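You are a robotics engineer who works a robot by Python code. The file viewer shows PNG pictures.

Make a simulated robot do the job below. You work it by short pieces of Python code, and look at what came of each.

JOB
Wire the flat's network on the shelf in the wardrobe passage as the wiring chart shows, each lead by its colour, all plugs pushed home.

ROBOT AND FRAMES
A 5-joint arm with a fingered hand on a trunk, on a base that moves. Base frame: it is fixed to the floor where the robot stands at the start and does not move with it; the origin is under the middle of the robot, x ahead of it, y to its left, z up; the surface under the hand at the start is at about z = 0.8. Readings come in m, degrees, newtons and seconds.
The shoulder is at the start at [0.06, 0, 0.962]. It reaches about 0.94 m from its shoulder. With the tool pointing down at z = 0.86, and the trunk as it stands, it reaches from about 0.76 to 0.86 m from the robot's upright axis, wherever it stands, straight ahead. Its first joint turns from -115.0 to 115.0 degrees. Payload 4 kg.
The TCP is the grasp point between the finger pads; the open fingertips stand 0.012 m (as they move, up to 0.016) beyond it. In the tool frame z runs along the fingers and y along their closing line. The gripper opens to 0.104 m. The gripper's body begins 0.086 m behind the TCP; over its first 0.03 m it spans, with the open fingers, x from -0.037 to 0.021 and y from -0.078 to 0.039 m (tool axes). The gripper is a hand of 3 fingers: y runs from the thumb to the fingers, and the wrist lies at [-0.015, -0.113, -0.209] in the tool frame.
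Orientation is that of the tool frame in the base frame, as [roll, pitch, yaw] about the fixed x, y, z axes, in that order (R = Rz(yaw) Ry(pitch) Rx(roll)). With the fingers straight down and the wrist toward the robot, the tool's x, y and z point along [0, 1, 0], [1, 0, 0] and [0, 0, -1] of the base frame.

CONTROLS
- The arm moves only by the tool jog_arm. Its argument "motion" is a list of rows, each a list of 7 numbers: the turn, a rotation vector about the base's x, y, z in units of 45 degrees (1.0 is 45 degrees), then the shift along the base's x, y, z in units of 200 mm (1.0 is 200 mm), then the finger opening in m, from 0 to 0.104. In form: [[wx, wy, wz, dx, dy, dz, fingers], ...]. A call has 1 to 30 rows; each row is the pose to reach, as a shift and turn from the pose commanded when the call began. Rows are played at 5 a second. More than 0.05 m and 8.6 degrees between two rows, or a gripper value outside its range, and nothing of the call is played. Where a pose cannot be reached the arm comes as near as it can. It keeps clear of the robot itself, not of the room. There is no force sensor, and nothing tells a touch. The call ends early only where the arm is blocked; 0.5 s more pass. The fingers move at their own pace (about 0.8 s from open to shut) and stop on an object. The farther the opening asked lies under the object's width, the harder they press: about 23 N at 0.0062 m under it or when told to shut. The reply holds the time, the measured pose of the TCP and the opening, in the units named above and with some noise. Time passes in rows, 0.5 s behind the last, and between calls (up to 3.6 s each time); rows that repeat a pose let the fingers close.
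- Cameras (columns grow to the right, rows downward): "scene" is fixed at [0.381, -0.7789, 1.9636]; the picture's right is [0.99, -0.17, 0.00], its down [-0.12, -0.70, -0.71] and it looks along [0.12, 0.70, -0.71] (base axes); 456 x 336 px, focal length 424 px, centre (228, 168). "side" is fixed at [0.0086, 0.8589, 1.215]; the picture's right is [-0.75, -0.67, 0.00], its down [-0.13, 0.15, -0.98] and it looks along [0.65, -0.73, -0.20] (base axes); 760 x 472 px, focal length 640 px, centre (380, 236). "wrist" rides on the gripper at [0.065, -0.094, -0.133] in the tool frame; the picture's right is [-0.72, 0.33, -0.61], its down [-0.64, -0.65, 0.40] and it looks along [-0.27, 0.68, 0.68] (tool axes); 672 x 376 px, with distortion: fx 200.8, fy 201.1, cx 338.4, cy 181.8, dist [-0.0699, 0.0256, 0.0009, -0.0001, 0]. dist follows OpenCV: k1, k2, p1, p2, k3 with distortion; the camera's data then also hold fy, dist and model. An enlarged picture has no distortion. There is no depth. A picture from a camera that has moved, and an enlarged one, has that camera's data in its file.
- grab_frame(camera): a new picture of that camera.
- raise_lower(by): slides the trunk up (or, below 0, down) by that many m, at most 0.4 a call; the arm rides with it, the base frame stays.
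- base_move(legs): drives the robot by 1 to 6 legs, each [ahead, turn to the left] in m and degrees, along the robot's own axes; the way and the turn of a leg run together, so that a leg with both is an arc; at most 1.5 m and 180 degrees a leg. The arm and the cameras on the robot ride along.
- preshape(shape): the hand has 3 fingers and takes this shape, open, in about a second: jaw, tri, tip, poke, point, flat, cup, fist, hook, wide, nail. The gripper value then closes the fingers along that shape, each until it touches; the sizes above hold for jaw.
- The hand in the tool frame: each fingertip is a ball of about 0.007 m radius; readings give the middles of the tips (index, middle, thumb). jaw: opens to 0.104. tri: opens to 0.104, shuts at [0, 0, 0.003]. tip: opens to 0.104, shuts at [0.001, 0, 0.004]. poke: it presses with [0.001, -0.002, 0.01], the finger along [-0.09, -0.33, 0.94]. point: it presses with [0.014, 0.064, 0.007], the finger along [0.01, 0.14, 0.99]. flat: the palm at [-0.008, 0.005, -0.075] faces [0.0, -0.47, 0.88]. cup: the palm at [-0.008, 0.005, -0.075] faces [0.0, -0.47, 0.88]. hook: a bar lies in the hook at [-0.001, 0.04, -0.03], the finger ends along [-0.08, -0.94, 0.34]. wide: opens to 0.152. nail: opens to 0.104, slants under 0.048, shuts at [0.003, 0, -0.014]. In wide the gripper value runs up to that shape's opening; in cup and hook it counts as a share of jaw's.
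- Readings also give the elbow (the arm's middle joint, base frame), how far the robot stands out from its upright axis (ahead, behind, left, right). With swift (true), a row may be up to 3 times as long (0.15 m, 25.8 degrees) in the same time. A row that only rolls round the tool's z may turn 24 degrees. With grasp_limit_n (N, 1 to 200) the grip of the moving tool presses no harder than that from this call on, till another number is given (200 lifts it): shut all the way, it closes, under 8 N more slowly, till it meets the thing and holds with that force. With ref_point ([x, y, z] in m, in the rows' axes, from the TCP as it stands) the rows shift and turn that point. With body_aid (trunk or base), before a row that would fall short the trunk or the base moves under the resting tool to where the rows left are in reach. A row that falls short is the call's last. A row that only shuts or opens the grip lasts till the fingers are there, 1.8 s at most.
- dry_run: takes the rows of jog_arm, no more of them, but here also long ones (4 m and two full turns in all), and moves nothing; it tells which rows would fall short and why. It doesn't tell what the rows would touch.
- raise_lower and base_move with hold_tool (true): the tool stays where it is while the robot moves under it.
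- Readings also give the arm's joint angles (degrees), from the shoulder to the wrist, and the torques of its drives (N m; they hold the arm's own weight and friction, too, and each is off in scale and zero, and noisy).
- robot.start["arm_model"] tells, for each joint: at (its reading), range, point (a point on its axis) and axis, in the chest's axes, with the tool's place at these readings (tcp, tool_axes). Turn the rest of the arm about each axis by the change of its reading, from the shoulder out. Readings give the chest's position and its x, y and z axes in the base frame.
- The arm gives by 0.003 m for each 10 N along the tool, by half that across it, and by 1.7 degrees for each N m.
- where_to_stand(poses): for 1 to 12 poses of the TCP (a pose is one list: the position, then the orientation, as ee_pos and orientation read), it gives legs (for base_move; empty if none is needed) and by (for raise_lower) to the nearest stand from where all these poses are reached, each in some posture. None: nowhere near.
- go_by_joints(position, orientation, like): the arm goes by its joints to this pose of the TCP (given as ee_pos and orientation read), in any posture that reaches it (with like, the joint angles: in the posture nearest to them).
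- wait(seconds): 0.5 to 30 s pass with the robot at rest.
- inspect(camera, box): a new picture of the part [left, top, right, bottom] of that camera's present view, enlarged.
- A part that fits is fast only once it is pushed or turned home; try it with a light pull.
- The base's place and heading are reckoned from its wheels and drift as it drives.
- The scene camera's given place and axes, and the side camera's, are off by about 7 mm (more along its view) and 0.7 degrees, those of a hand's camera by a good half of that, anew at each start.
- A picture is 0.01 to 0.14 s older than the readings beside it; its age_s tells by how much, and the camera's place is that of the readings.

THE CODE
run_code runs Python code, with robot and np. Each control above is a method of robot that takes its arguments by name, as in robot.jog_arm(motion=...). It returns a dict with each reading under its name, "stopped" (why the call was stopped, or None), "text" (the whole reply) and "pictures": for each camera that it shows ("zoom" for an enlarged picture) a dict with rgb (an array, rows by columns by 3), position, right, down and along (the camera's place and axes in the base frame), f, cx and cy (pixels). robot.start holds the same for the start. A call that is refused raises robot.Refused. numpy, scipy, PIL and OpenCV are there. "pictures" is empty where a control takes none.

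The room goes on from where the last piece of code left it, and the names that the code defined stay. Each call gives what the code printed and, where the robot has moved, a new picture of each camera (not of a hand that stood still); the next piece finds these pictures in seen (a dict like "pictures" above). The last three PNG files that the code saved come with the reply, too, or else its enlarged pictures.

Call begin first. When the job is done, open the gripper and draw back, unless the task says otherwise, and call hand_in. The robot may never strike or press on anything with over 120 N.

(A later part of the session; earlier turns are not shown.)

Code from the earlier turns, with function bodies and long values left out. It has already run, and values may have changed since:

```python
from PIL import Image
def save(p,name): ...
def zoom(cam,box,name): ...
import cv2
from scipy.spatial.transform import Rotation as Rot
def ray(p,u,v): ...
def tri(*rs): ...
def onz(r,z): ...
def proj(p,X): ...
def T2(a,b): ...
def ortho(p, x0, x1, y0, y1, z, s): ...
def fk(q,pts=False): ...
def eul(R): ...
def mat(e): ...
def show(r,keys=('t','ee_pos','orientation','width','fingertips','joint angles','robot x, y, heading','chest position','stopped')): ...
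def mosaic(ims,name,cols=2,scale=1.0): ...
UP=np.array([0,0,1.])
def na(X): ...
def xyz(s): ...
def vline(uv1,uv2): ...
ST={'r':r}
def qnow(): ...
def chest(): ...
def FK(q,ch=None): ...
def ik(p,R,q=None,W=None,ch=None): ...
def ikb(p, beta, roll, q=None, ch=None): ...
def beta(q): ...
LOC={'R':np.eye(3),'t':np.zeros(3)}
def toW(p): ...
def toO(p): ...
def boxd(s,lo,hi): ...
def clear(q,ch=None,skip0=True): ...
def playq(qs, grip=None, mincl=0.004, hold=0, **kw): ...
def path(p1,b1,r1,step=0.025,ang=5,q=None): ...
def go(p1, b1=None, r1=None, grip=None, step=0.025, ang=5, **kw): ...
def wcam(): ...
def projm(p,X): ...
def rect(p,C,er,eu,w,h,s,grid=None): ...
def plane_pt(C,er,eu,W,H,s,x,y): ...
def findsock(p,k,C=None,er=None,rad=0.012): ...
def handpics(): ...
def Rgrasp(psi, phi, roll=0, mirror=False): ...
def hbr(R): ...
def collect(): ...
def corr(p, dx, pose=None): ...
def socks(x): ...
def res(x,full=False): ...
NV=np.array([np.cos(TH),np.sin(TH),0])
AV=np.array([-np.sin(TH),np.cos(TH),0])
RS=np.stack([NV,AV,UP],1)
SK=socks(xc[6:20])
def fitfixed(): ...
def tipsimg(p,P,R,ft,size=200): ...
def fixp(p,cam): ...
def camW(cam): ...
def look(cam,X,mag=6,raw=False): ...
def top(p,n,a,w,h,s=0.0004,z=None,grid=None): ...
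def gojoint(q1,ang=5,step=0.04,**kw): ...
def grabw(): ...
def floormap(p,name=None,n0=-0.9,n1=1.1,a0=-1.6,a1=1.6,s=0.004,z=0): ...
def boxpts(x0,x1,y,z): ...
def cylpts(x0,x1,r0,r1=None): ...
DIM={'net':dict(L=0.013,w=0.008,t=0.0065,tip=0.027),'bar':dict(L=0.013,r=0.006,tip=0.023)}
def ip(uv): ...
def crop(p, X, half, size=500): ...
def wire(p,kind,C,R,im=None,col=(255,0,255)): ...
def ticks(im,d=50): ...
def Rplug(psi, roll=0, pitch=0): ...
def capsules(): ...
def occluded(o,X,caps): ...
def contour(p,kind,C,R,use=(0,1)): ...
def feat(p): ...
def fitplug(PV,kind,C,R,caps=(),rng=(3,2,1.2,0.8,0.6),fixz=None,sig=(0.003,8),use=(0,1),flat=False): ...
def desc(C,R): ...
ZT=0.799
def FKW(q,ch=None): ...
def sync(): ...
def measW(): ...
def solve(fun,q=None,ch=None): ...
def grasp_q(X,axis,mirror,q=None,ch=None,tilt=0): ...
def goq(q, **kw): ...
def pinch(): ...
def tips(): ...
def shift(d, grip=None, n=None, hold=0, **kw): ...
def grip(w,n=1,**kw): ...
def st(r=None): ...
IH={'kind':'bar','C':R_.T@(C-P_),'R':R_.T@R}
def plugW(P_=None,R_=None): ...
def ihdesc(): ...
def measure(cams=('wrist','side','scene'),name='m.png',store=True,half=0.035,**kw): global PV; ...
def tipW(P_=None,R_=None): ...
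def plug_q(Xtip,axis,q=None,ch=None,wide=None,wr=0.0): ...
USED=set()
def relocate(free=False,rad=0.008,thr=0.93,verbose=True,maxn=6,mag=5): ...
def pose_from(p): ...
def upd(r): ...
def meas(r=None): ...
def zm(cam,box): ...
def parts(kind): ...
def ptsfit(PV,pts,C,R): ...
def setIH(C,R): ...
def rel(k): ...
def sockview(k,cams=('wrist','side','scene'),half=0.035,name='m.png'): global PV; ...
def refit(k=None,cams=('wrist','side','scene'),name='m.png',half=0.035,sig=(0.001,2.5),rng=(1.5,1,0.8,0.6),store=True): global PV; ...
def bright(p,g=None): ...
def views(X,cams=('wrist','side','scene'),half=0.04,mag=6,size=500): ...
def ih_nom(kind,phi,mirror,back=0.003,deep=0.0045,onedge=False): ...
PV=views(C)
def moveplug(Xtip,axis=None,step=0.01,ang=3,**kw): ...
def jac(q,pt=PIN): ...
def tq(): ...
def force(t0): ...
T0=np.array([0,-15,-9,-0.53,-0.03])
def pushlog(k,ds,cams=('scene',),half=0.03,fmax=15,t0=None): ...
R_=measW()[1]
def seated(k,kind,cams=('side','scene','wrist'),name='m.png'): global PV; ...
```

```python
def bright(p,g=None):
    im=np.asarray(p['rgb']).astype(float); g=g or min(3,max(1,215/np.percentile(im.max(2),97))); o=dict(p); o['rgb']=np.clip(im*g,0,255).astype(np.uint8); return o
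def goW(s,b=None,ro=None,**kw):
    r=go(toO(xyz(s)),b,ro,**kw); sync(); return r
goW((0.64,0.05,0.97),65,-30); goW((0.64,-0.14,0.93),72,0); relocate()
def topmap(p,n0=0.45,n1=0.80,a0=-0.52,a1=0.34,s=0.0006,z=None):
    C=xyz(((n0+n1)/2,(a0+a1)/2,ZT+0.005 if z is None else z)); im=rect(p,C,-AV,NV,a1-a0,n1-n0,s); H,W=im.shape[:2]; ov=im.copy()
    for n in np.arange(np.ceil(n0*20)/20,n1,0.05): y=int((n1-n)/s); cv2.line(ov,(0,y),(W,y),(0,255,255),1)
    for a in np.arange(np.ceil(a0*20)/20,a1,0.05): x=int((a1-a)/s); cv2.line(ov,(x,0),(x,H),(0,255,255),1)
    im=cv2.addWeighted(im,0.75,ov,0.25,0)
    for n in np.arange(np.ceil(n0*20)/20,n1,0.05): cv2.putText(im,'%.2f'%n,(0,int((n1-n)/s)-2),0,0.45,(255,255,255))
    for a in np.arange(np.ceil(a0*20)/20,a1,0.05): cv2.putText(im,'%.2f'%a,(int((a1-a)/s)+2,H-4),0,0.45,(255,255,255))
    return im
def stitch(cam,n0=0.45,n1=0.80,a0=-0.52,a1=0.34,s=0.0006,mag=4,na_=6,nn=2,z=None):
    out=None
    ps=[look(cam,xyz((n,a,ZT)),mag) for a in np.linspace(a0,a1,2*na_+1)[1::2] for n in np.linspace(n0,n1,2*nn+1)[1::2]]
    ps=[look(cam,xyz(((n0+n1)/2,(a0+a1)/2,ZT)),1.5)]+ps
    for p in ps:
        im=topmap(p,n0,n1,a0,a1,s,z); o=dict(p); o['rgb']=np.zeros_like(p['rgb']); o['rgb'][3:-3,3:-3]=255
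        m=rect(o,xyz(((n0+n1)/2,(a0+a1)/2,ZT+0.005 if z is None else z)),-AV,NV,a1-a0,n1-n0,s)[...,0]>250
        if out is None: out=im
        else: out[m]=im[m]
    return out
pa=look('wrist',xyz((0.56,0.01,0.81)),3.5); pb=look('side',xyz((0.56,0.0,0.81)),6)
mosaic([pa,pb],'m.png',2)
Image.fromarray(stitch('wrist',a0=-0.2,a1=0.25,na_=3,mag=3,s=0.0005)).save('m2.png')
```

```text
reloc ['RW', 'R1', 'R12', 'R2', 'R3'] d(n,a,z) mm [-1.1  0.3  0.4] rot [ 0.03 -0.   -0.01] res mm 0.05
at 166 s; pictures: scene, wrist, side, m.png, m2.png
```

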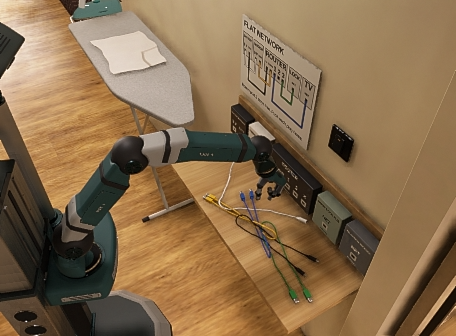

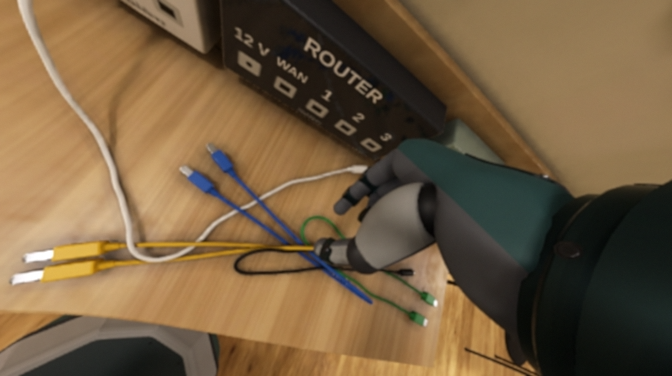

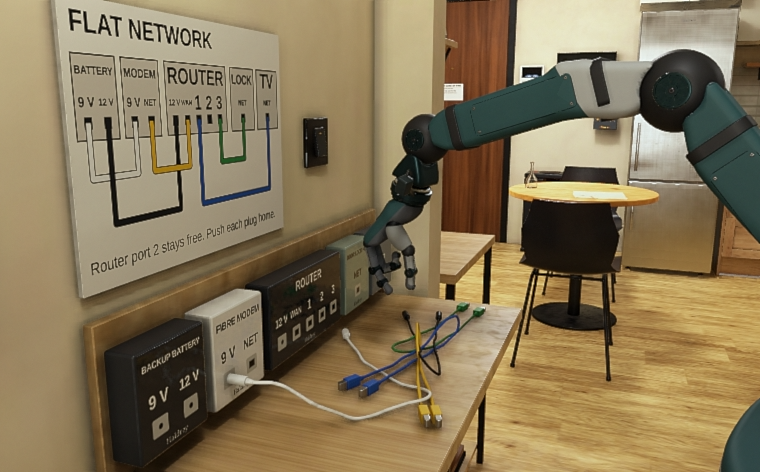

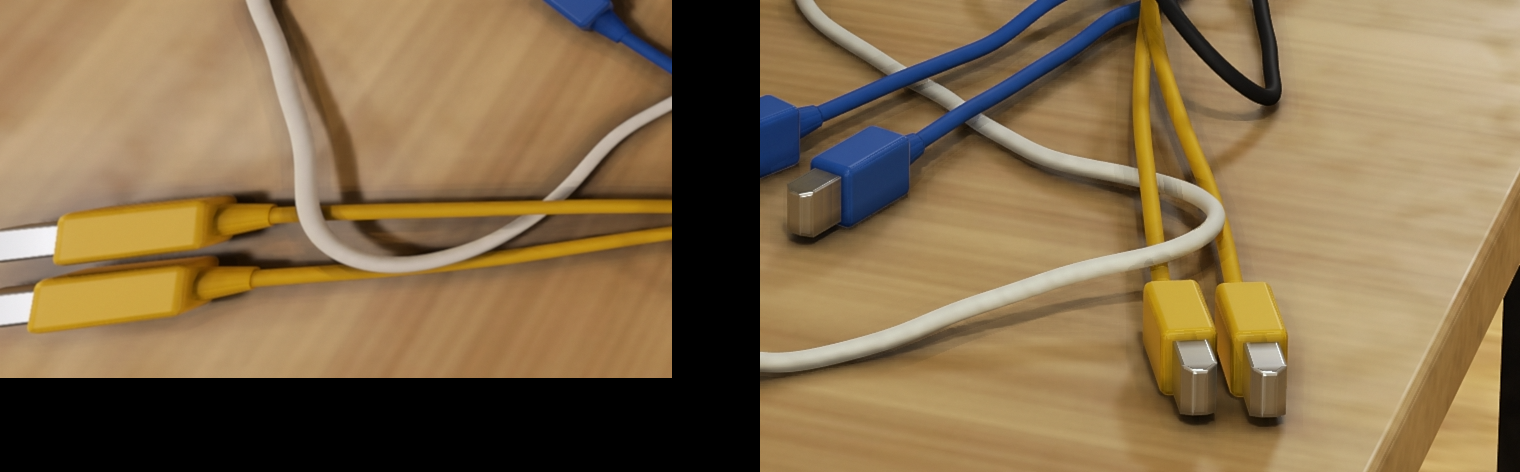

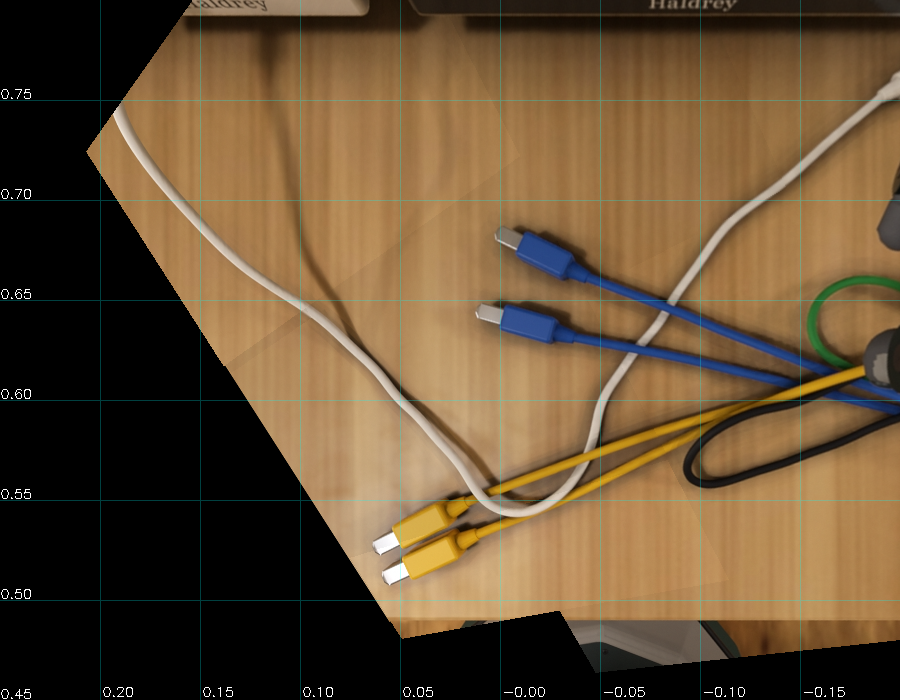

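```python
def colmask(p,col):
    im=np.asarray(p['rgb']).astype(float); r,g,b=im[...,0],im[...,1],im[...,2]; s=r+g+b+1
    if col=='white': return (b/(r+1)>0.68)&(b/(r+1)<1.1)&(s>250)
    if col=='black': return (s<130)&(b/(r+1)>0.55)
    if col=='yellow': return (b/(r+1)<0.27)&(g/(r+1)>0.62)&(s>170)
    if col=='blue': return b>r*1.5
    if col=='green': return (g>r*1.25)&(g>b*1.2)
def heightscan(p1,uv,p2,col,zs=(0.80,0.87)):
    # points on the ray of p1 through uv that fall on the colour in p2
    m=colmask(p2,col); r=ray(p1,*uv); out=[]
    for z in np.arange(zs[0],zs[1],0.0005):
        X=onz(r,z); u,v=proj(p2,X)
        if 0<=v<m.shape[0] and 0<=u<m.shape[1] and m[int(v),int(u)]: out.append(X)
    segs=[]
    for X in out:
        if segs and X[2]-segs[-1][-1][2]<0.0011: segs[-1].append(X)
        else: segs.append([X])
    return [(np.round(na(np.mean(s,0)),4),len(s)) for s in segs]
pw=look('wrist',xyz((0.60,0.05,0.81)),3); ps=look('side',xyz((0.60,0.05,0.81)),4)
for s_ in [(0.562,0.018),(0.58,0.031),(0.60,0.05),(0.62,0.067),(0.647,0.10)]:
    print(s_,heightscan(pw,proj(pw,xyz(s_+(ZT+0.005,))),ps,'white'))
mosaic([pw,ps],'m.png',2,0.6)
```

```text
(0.562, 0.018) [(array([0.563 , 0.0163, 0.8097]), 8), (array([0.5668, 0.0102, 0.8305]), 9)]
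(0.58, 0.031) [(array([0.5803, 0.0301, 0.8067]), 8), (array([0.584 , 0.0193, 0.8382]), 8), (array([0.5873, 0.0099, 0.866 ]), 1)]
(0.6, 0.05) [(array([0.5999, 0.0506, 0.8025]), 9), (array([0.6019, 0.0333, 0.845 ]), 1), (array([0.6024, 0.0295, 0.8542]), 6), (array([0.6026, 0.0274, 0.8595]), 1)]
(0.62, 0.067) [(array([0.6201, 0.0684, 0.801 ]), 5), (array([0.6192, 0.052 , 0.836 ]), 3), (array([0.6189, 0.0455, 0.85  ]), 1), (array([0.6188, 0.0434, 0.8545]), 1), (array([0.6185, 0.0381, 0.8657]), 6)]
(0.647, 0.1) [(array([0.6455, 0.0925, 0.8167]), 6), (array([0.6415, 0.0729, 0.8502]), 2)]
at 166 s; pictures: m.png
```

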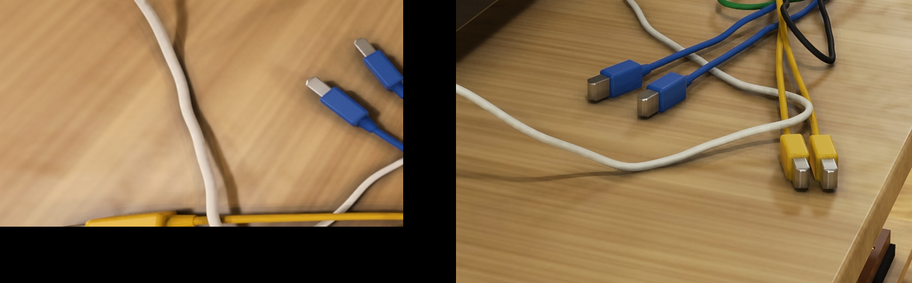

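```python
def dirN(psi): return NV*np.cos(np.radians(psi))+AV*np.sin(np.radians(psi))
def gograsp(X,psi,mirror,w,up=0.04,down=True,**kw):
    sync(); q,phi,e=grasp_q(X,dirN(psi),mirror); print('q',q.round(1),'phi %.1f err %.2f'%(phi,e),clear(q))
    if e>0.5: raise Exception('no ik')
    q,_,_=grasp_q(X+UP*up,dirN(psi),mirror,q); goq(q,grip=w,**kw); sync()
    if down:
        q,_,_=grasp_q(X+UP*0.012,dirN(psi),mirror,q); goq(q,step=0.012); sync()
def touchdown(X,zmin=0.0085,thr=0.25):
    # go down to the shelf in small steps until the wrist torque tells a touch
    t0=np.mean([tq()],0); d=X-pinch(); d[2]=ZT+0.0115-pinch()[2]; shift(d,n=3); t0=tq(); z=pinch()[2]
    for i in range(5):
        shift(-UP*0.001); F=force(t0)
        if F[2]<-1.2 or pinch()[2]<ZT+zmin-0.001: break
    print('down at',np.round(na(pinch()),4),'F',np.round(F,1))
XC=xyz((0.581,0.031,ZT+0.009)); gograsp(XC,60,False,0.018); relocate(); touchdown(XC)
grip(0.0,grasp_limit_n=8); st()
PV=views(XC,half=0.05); mosaic(PV,'m.png',3,0.8)
```

```text
q [-22.7  19.5 128.1 -12.6  41.2] phi 27.7 err 0.00 (np.float64(0.0289), 'h3', 'shelf')
reloc ['MN', 'R12', 'RW', 'R1', 'R2', 'R3'] d(n,a,z) mm [-1.3 -1.2 -1.4] rot [-0.03  0.02 -0.01] res mm 0.04
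down at [0.58   0.0295 0.8076] F [ 0.3  1.6 -1.8]
pinch [0.5795 0.0298 0.8086] w 0.0 tips [[1.3, 6.2, 5.0], [1.7, -8.7, 3.6]] tq [ 0.42 -7.51 -5.42 -0.67 -0.13]
at 174 s; pictures: scene, wrist, side, m.png
```

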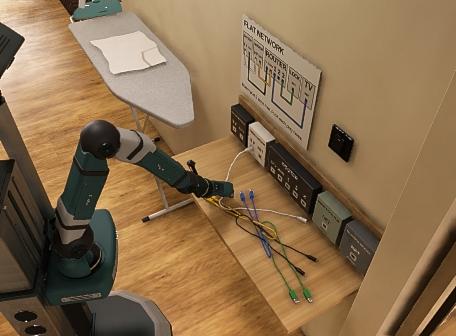

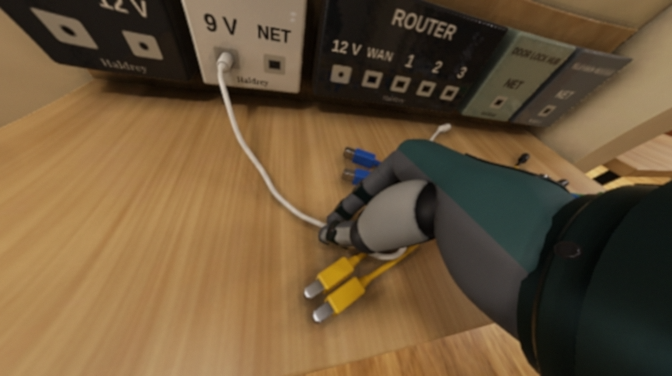

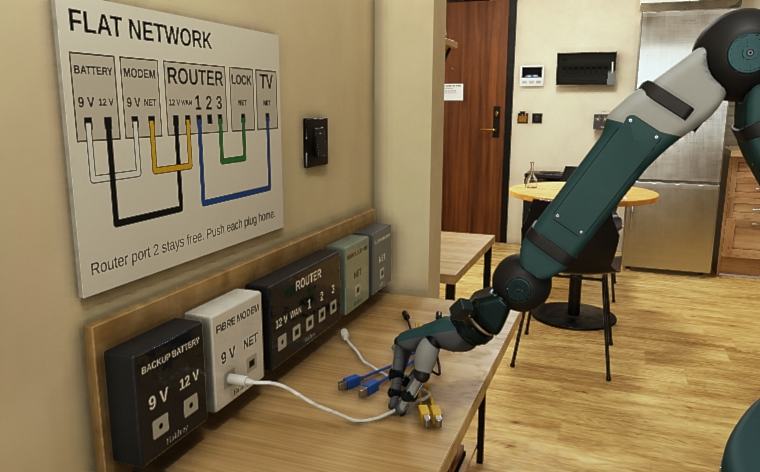

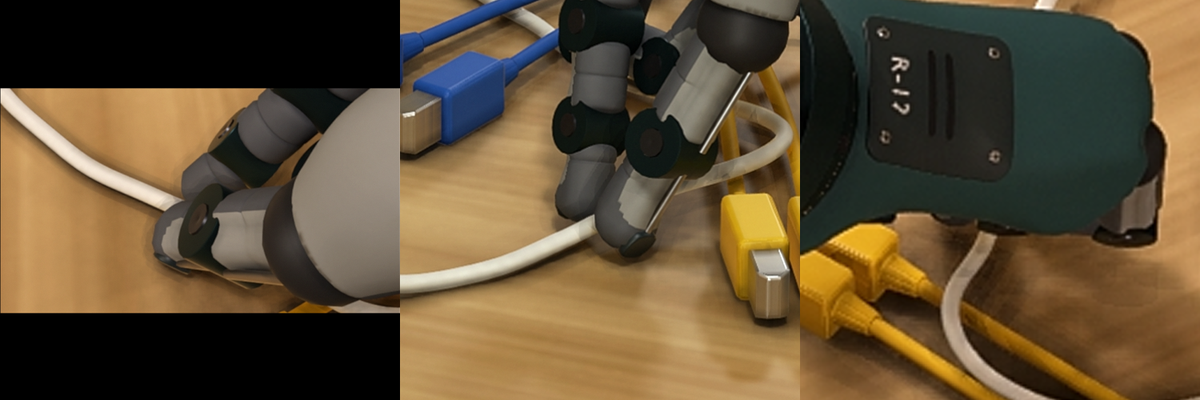

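```python
def snap(X=(0.6,-0.02,0.81),mag=3.2): return look('side',xyz(X),mag)
ims=[]
shift(UP*0.018,n=3); st()
for d in [(0.0,0.05,0),(0.0,0.05,0)]:
    shift(xyz(d),n=5); st(); ims.append(snap())
mosaic(ims,'m.png',2)
```

```text
pinch [0.5792 0.0292 0.8259] w 0.0 tips [[1.7, 2.7, 3.4], [1.1, -8.7, 5.5]] tq [-0.36 -8.32 -6.96 -1.01  0.  ] 
pinch [0.5805 0.08   0.8251] w 0.0 tips [[1.7, 2.7, 3.4], [1.1, -8.7, 5.5]] tq [-0.52 -9.32 -6.58 -1.07  0.  ] 
pinch [0.5788 0.1284 0.8243] w 0.0 tips [[1.7, 2.7, 3.4], [1.1, -8.7, 5.5]] tq [-0.74 -9.66 -6.7  -1.08 -0.07]
at 179 s; pictures: scene, wrist, side, m.png
```

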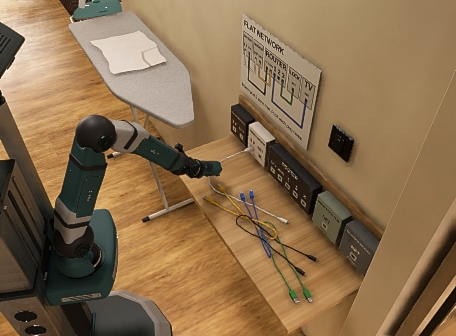

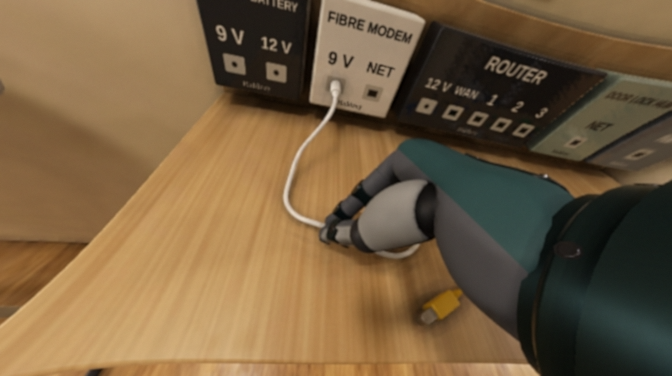

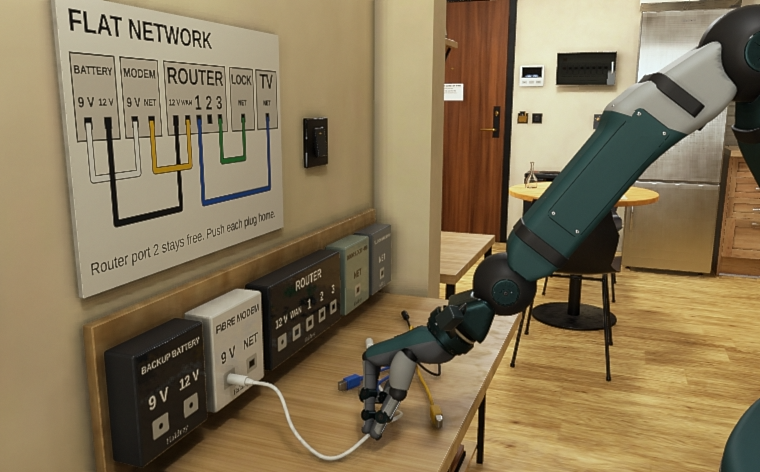

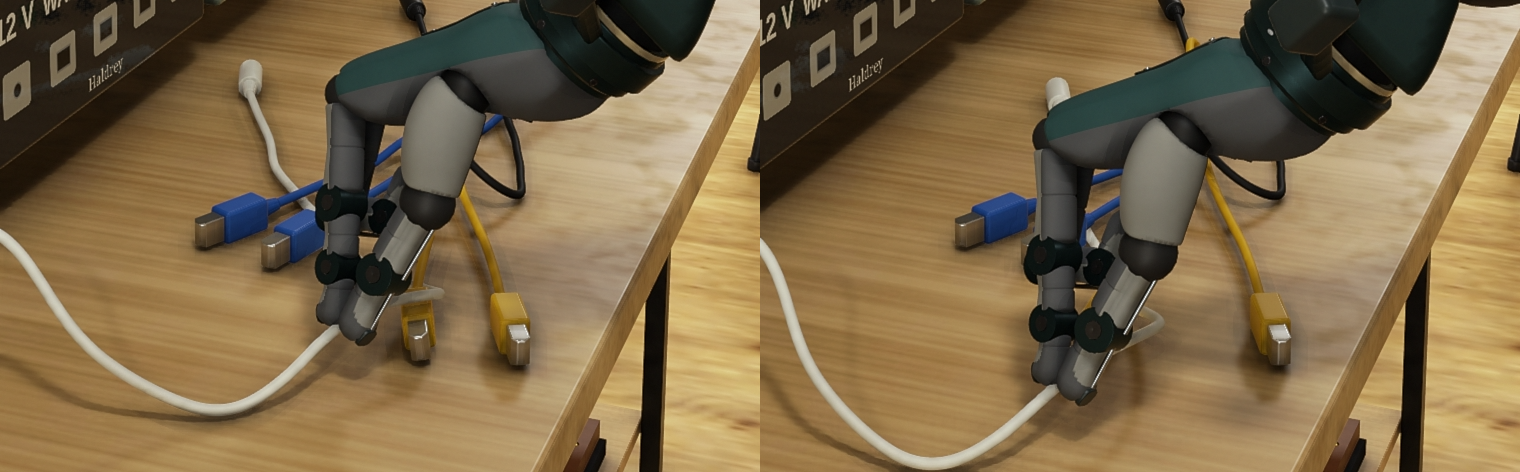

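```python
def snap(X=(0.62,-0.02,0.81),mag=4): return cv2.resize(np.asarray(look('scene',xyz(X),mag)['rgb']).astype(np.uint8),None,fx=1.3,fy=1.3,interpolation=cv2.INTER_CUBIC)
ims=[snap()]
for d in [(0.005,0.05,-0.003),(0.01,0.05,0)]:
    shift(xyz(d),n=5); st(); ims.append(snap())
mosaic(ims,'m.png',3,0.85)
```

```text
pinch [0.5838 0.1788 0.8209] w 0.0 tips [[1.7, 2.7, 3.4], [0.2, -8.0, 4.0]] tq [-0.7  -9.59 -7.54 -0.93  0.01] 
pinch [0.5953 0.2292 0.8212] w 0.0 tips [[1.5, 1.4, 4.0], [0.2, -8.0, 4.0]] tq [ -0.7  -10.1   -7.58  -0.99   0.01]
at 182 s; pictures: scene, wrist, side, m.png
```

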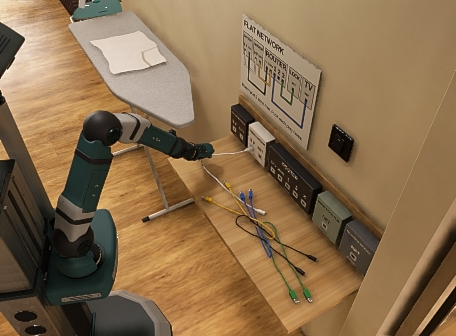

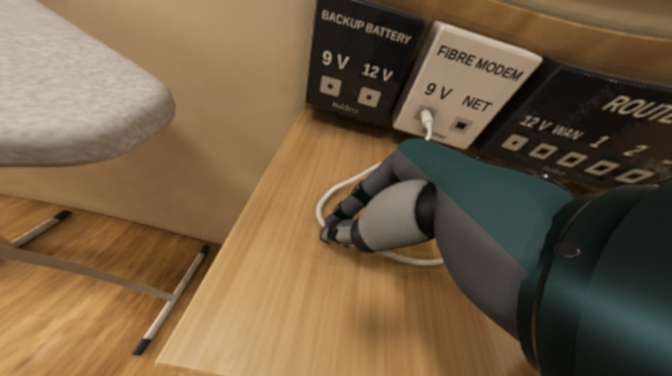

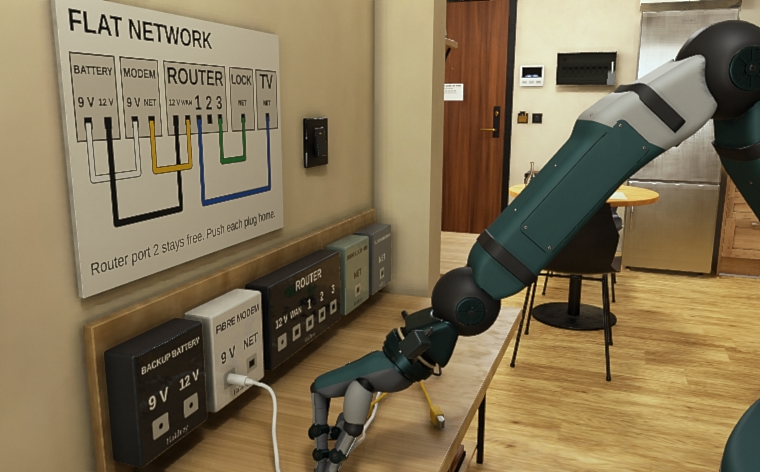

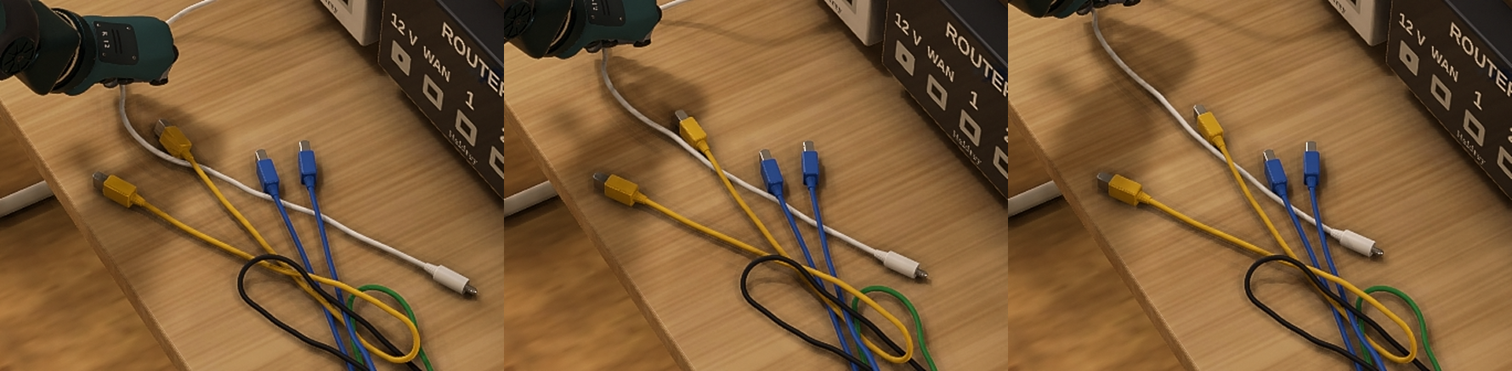

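```python
ims=[]
for d in [(0.0,0.03,0),(0.002,0.033,0)]:
    shift(xyz(d),n=4); st(); ims.append(snap())
mosaic(ims,'m.png',3,0.85)
```

```text
pinch [0.5947 0.2597 0.821 ] w 0.0 tips [[1.5, 1.4, 4.0], [0.2, -8.0, 4.0]] tq [ -1.14 -10.84  -7.63  -0.79   0.01] 
pinch [0.599  0.2913 0.8221] w 0.0 tips [[0.9, 4.5, 4.9], [-0.2, -4.7, 3.9]] tq [ -3.19 -11.5   -6.53  -0.77   0.02]
at 185 s; pictures: scene, wrist, side, m.png
```

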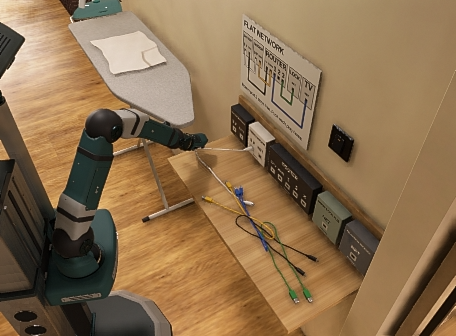

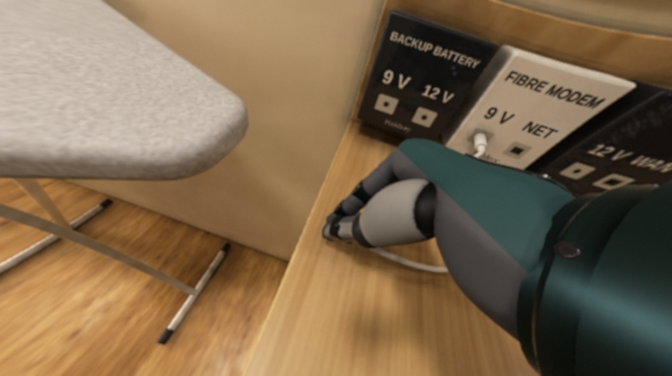

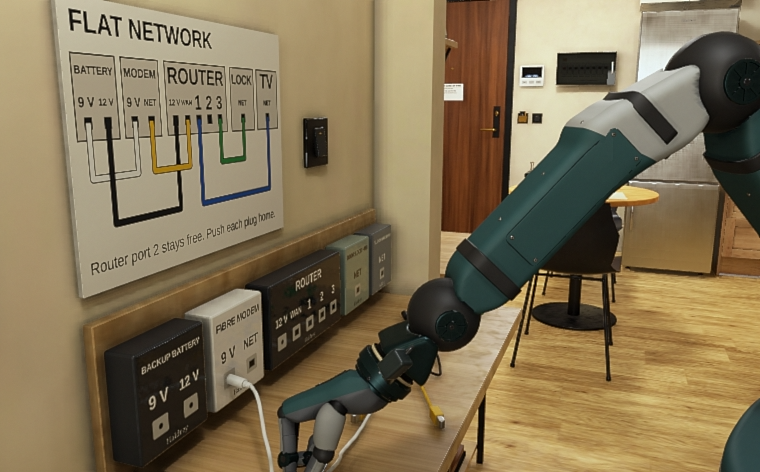

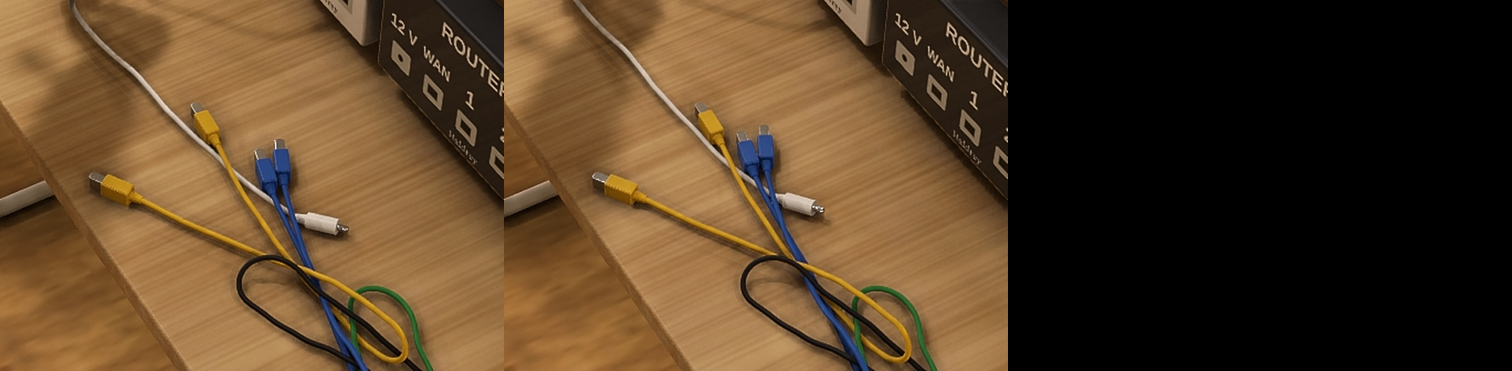

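```python
shift(xyz((0.005,-0.03,-0.006)),n=3); st(); grip(0.02); shift(UP*0.07)
goW((0.62,0.0,0.94),68,-10); goW((0.64,-0.12,0.92),70,0); relocate()
seated('M9','bar',('side','scene'),'m3.png')
Image.fromarray(stitch('wrist',a0=-0.2,a1=0.3,na_=3,mag=3,s=0.0005)).save('m2.png')
mosaic([look('side',xyz((0.62,-0.02,0.81)),6),look('wrist',xyz((0.62,-0.03,0.81)),4)],'m.png',2)
```

```text
pinch [0.6014 0.2631 0.8165] w 0.0 tips [[2.3, 1.2, 2.6], [-1.1, -7.0, 4.0]] tq [  0.   -11.46  -7.73  -0.8   -0.07] 
reloc ['RW', 'R12', 'R1', 'R2', 'MN'] d(n,a,z) mm [2.4 2.  0.6] rot [-0.05 -0.04  0.07] res mm 0.05
M9 gap mm 0.8 [-13.8   1.3  -0.2] n,a,z [0.7609 0.1413 0.8636] psi -0.6 pitch -2.7 roll -0.4
at 194 s; pictures: scene, wrist, side, m3.png, m2.png, m.png
```

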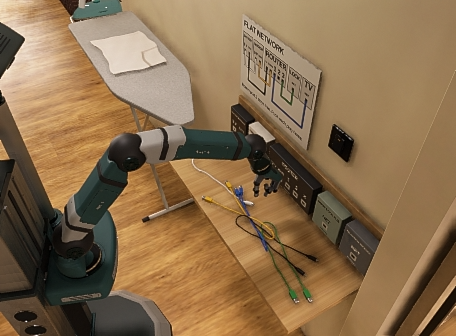

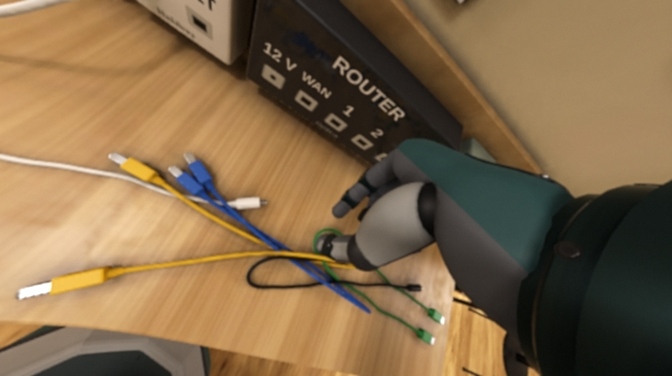

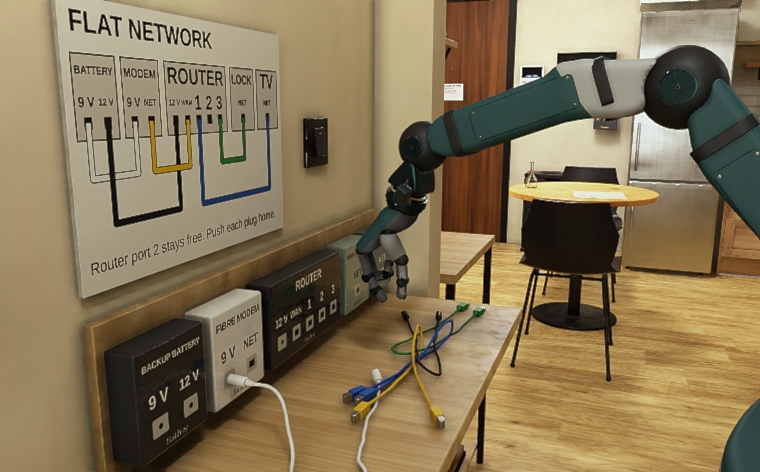

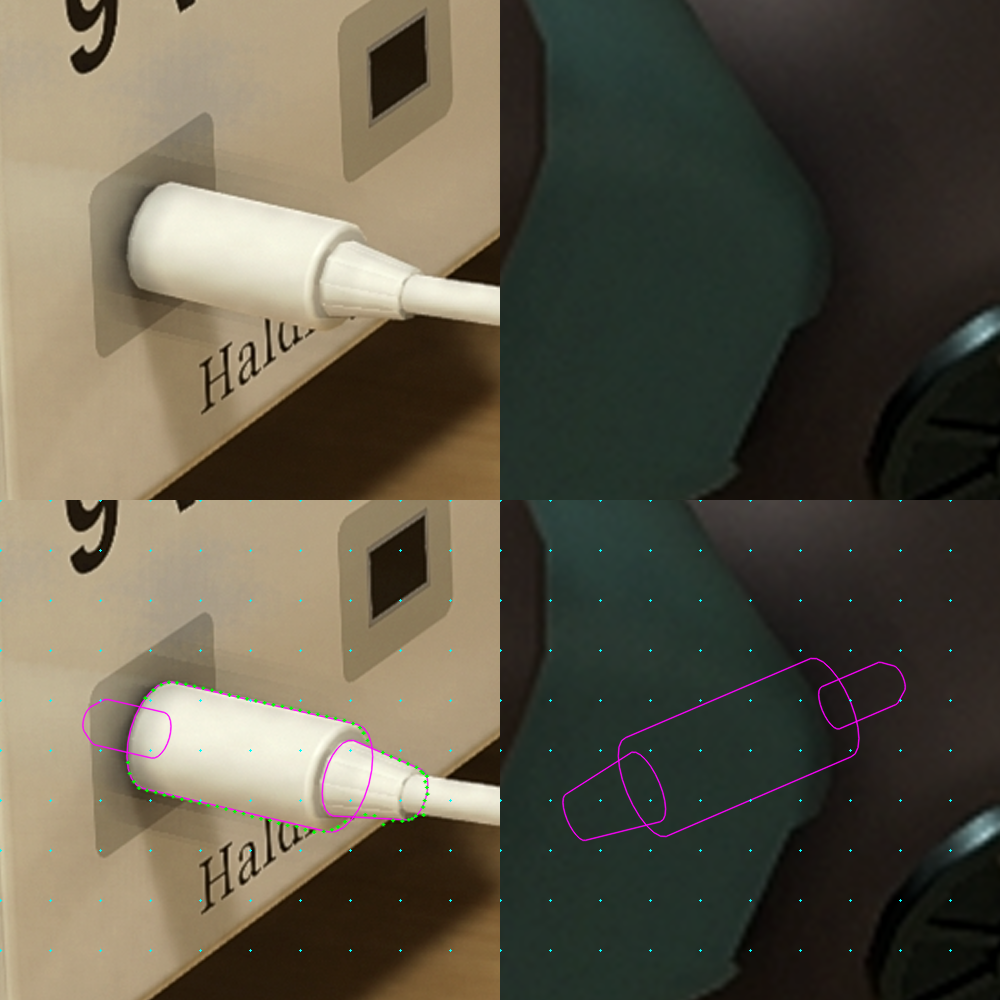

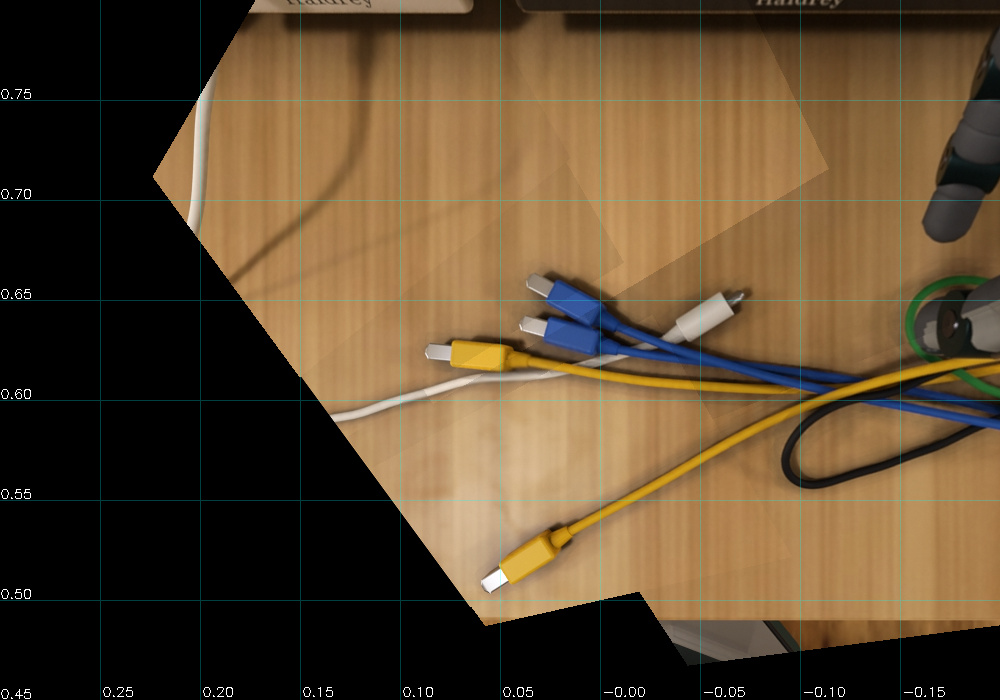

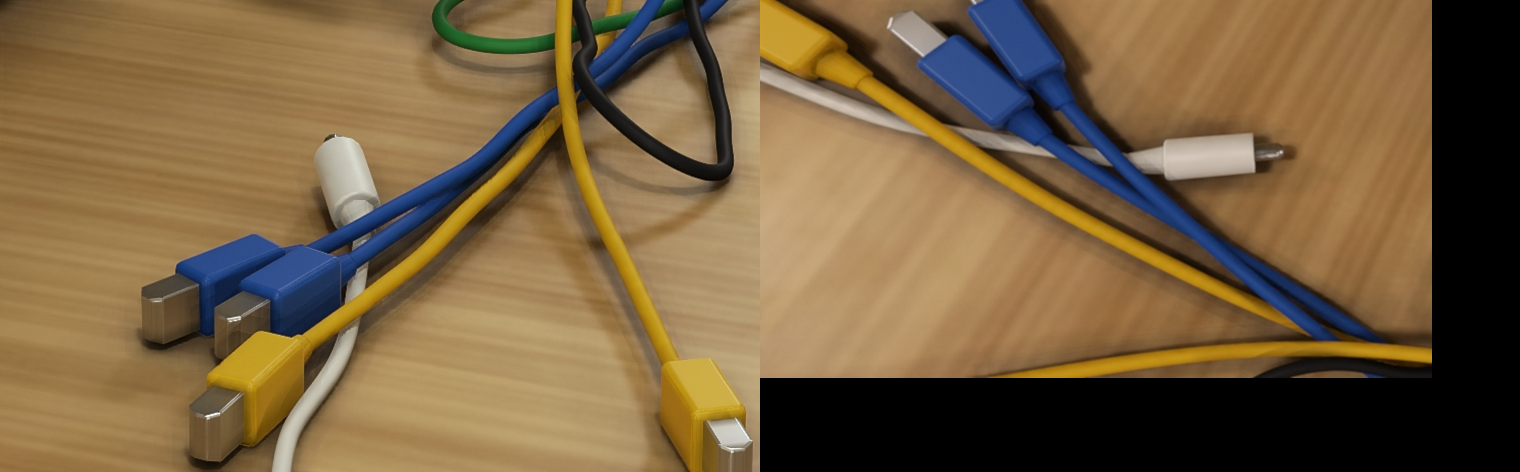

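```python
def basepose():
    x,y,h=ST['r']['robot x, y, heading']; c,C=chest(); p=na(toW(np.array([c[0],c[1],0]))); d=na(LOC['R']@C[:,0])
    return np.array([p[0],p[1],np.degrees(np.arctan2(d[1],d[0]))])
def chest_at(n,a,h,z=None):
    c=toO(xyz((n,a,0))); c[2]=chest()[0][2] if z is None else z
    return c,LOC['R'].T@RS@Rot.from_euler('z',h,degrees=True).as_matrix()
def wrap(a): return (a+180)%360-180
def base(legs,**kw):
    t=ST['r']['t']; r=upd(robot.base_move(legs=[[float(a),float(b)] for a,b in legs],**kw)); sync()
    print('base',np.round(basepose(),3),'dt %.1f'%(r['t']-t),r['stopped'] or '',[l for l in r['text'].split('\n') if not ':' in l][:2]); return r
def legs_to(n,a,h,back=False):
    n0,a0,h0=basepose(); d=np.hypot(n-n0,a-a0); g=np.degrees(np.arctan2(a-a0,n-n0))+(180 if back else 0)
    return [[0,wrap(g-h0)],[-d if back else d,0],[0,wrap(h-g)]]
print(basepose())
for n_,a_ in [(0.26,-0.80),(0.28,-0.82),(0.26,-0.85)]:
    ch=chest_at(n_,a_,90); q,phi,e=grasp_q(xyz((0.521,0.036,0.807)),dirN(121),False,[20,50,60,0,55],ch); print(n_,a_,q.round(1),phi,e,clear(q,ch))
goW((0.55,-0.1,1.05),75,0); gojoint([10,-10,100,70,0],ang=7)
L=legs_to(0.26,-0.80,90,True); print(L); r=base(L[:1]); gojoint([40,-10,100,70,0],ang=7); print(ST['r']['stands out'])
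```

```text
[  0.0002   0.0006 -20.9412]
0.26 -0.8 [21.3 59.8 57.2 13.6 49.8] 35.490820716726084 5.733513647105518e-12 (np.float64(0.023), 'h3', 'shelf')
0.28 -0.82 [19.5 62.  54.1 12.8 52.5] 38.172031891655585 1.9044400472610383e-13 (np.float64(0.0212), 'h3', 'shelf')
0.26 -0.85 [20.1 73.6 31.1 24.8 51.6] 37.27018073122831 1.3643301686478284e-13 (np.float64(0.0218), 'h3', 'shelf')
[[0, np.float64(128.92720049955824)], [np.float64(-0.8417449731711226), 0], [0, np.float64(-17.985978725955135)]]
base [ -0.      0.001 106.444] dt 5.6  []
[0.421, 0.286, 0.326, 0.326]
at 206 s; pictures: scene, wrist, side
```

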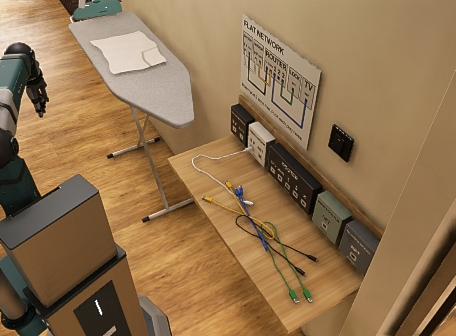

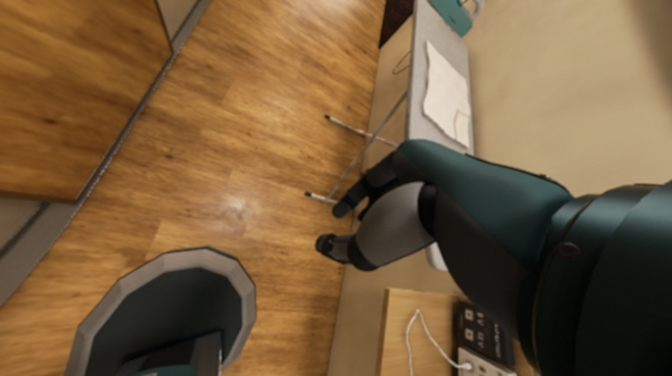

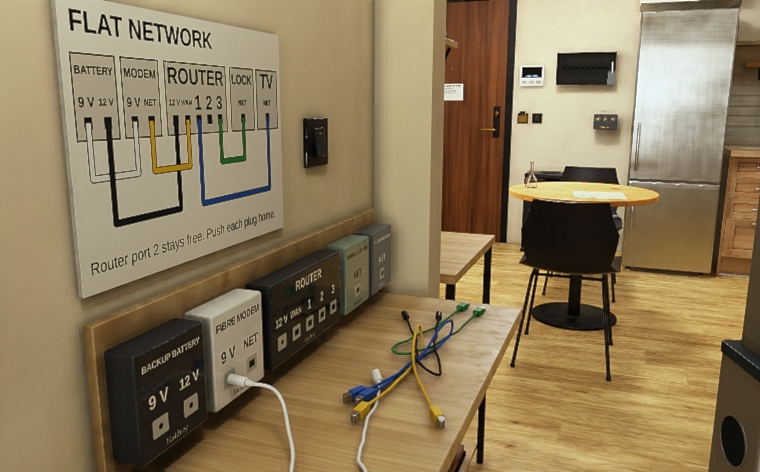

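```python
base([[0,2.0],[-0.5,0]]); p=grabw(); Image.fromarray(floormap(p,n0=-0.6,n1=0.9,a0=-1.0,a1=0.6,s=0.003,z=0.8)).save('m.png')
```

```text
base [  0.161  -0.479 108.321] dt 3.3  []
at 209 s; pictures: scene, wrist, side, m.png
```

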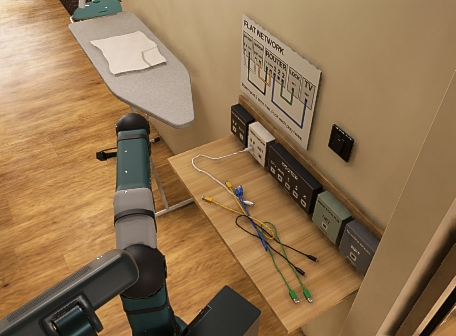

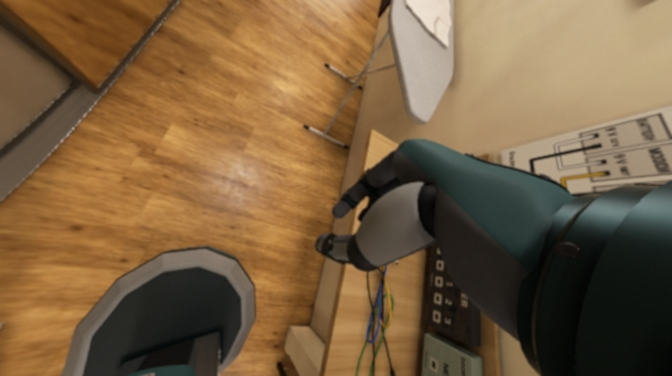

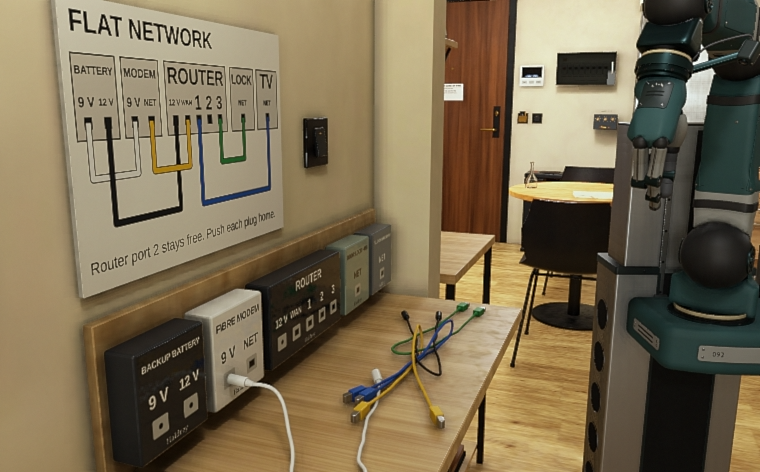

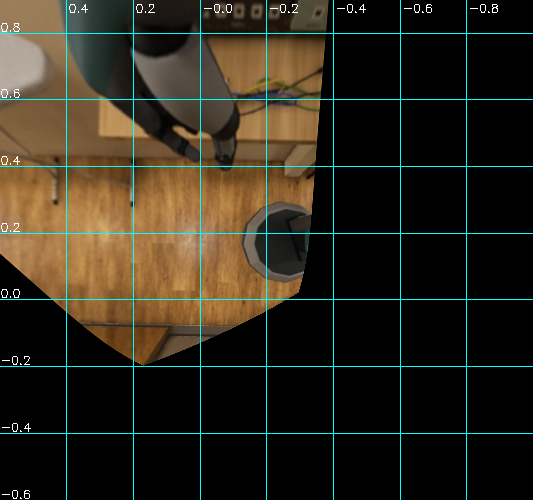

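```python
base([[-0.355,0],[0,-18.3]])
gojoint([35,15,95,35,30],ang=7); sync(); print(na(pinch()))
goW((0.58,-0.15,0.95),45,40)
relocate(free=True,rad=0.021,mag=3.5); relocate(free=True); print(basepose())
```

```text
base [ 0.269 -0.813 89.54 ] dt 3.4  []
[ 0.583  -0.2553  0.9847]
reloc ['R12'] d(n,a,z) mm [ 3.2 20.2 -0.1] rot [0.05 0.03 0.6 ] res mm 0.0
reloc ['R12', 'MN'] d(n,a,z) mm [ 0.9 -2.7  0.4] rot [ 0.03 -0.    0.66] res mm 0.02
[ 0.2882 -0.8014 90.8705]
at 216 s; pictures: scene, wrist, side, 527_zoom.png, 528_zoom.png, 529_zoom.png
```

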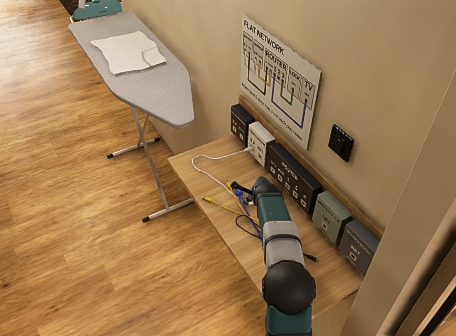

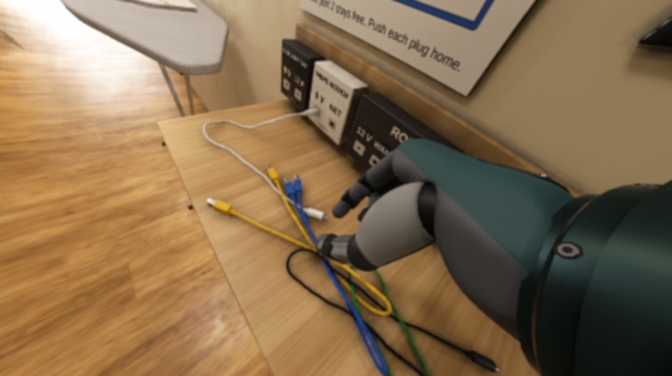

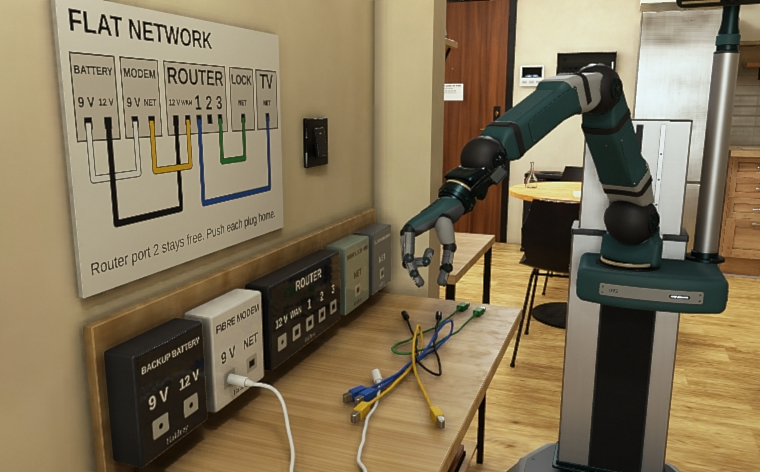

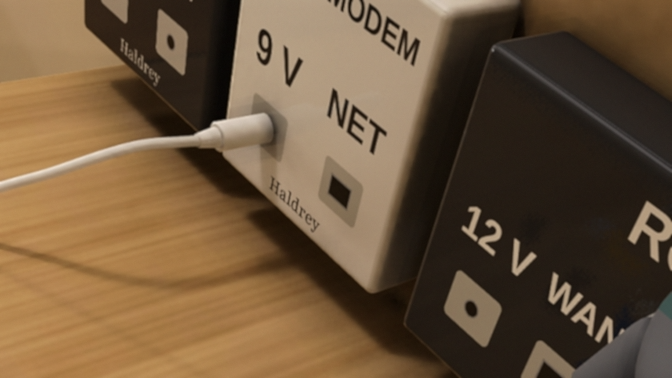

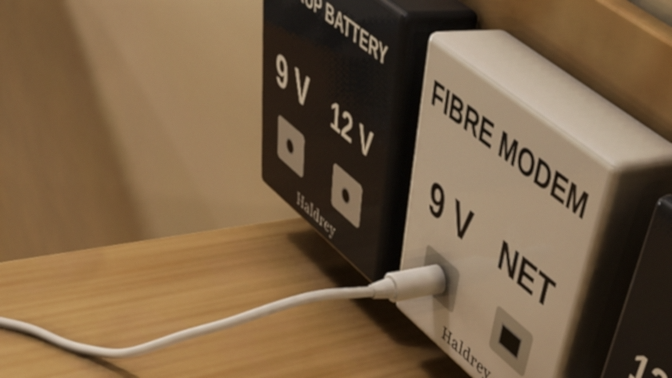

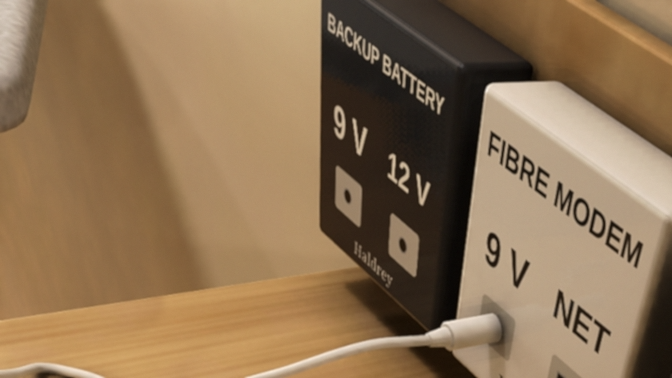

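```python
def tiny(): Image.new('RGB',(8,8)).save('t.png')
goW((0.58,-0.20,0.93),45,20)
relocate(free=True,rad=0.012,thr=0.86,maxn=9); relocate(free=True,thr=0.86,maxn=9); print(basepose())
def fittable(kind,n,a,psi,edge=False,cams=('wrist','side','scene'),name='m.png',rng=(4,2.5,1.5,1,0.7),sig=(0.004,8),z=None):
    global PV
    h=DIM['bar']['r'] if kind=='bar' else (0.008 if edge else 0.0065)
    C=xyz((n,a,ZT+h if z is None else z)); R=Rplug(psi,90 if edge else 0); PV=views(C+R[:,0]*0.003,cams,0.036)
    C,R,ims=fitplug(PV,kind,C,R,capsules(),rng=rng,sig=sig,use=(0,1,2)); print(desc(C,R)); mosaic(ims,name,3); return C,R
Y2=fittable('net',0.521,0.036,121,True)
```

```text
reloc ['RW', 'R12', 'MN', 'B12', 'B9'] d(n,a,z) mm [-1.1 -1.4 -0.1] rot [ 0.02  0.01 -0.08] res mm 0.1
reloc ['RW', 'R12', 'MN', 'B12', 'B9'] d(n,a,z) mm [ 0.4  0.4 -0.3] rot [0.   0.01 0.  ] res mm 0.11
[ 0.2865 -0.8015 90.7925]
n,a,z [0.523  0.0355 0.8058] psi 123.1 pitch -1.2 roll 80.0
at 218 s; pictures: scene, wrist, side, m.png
```

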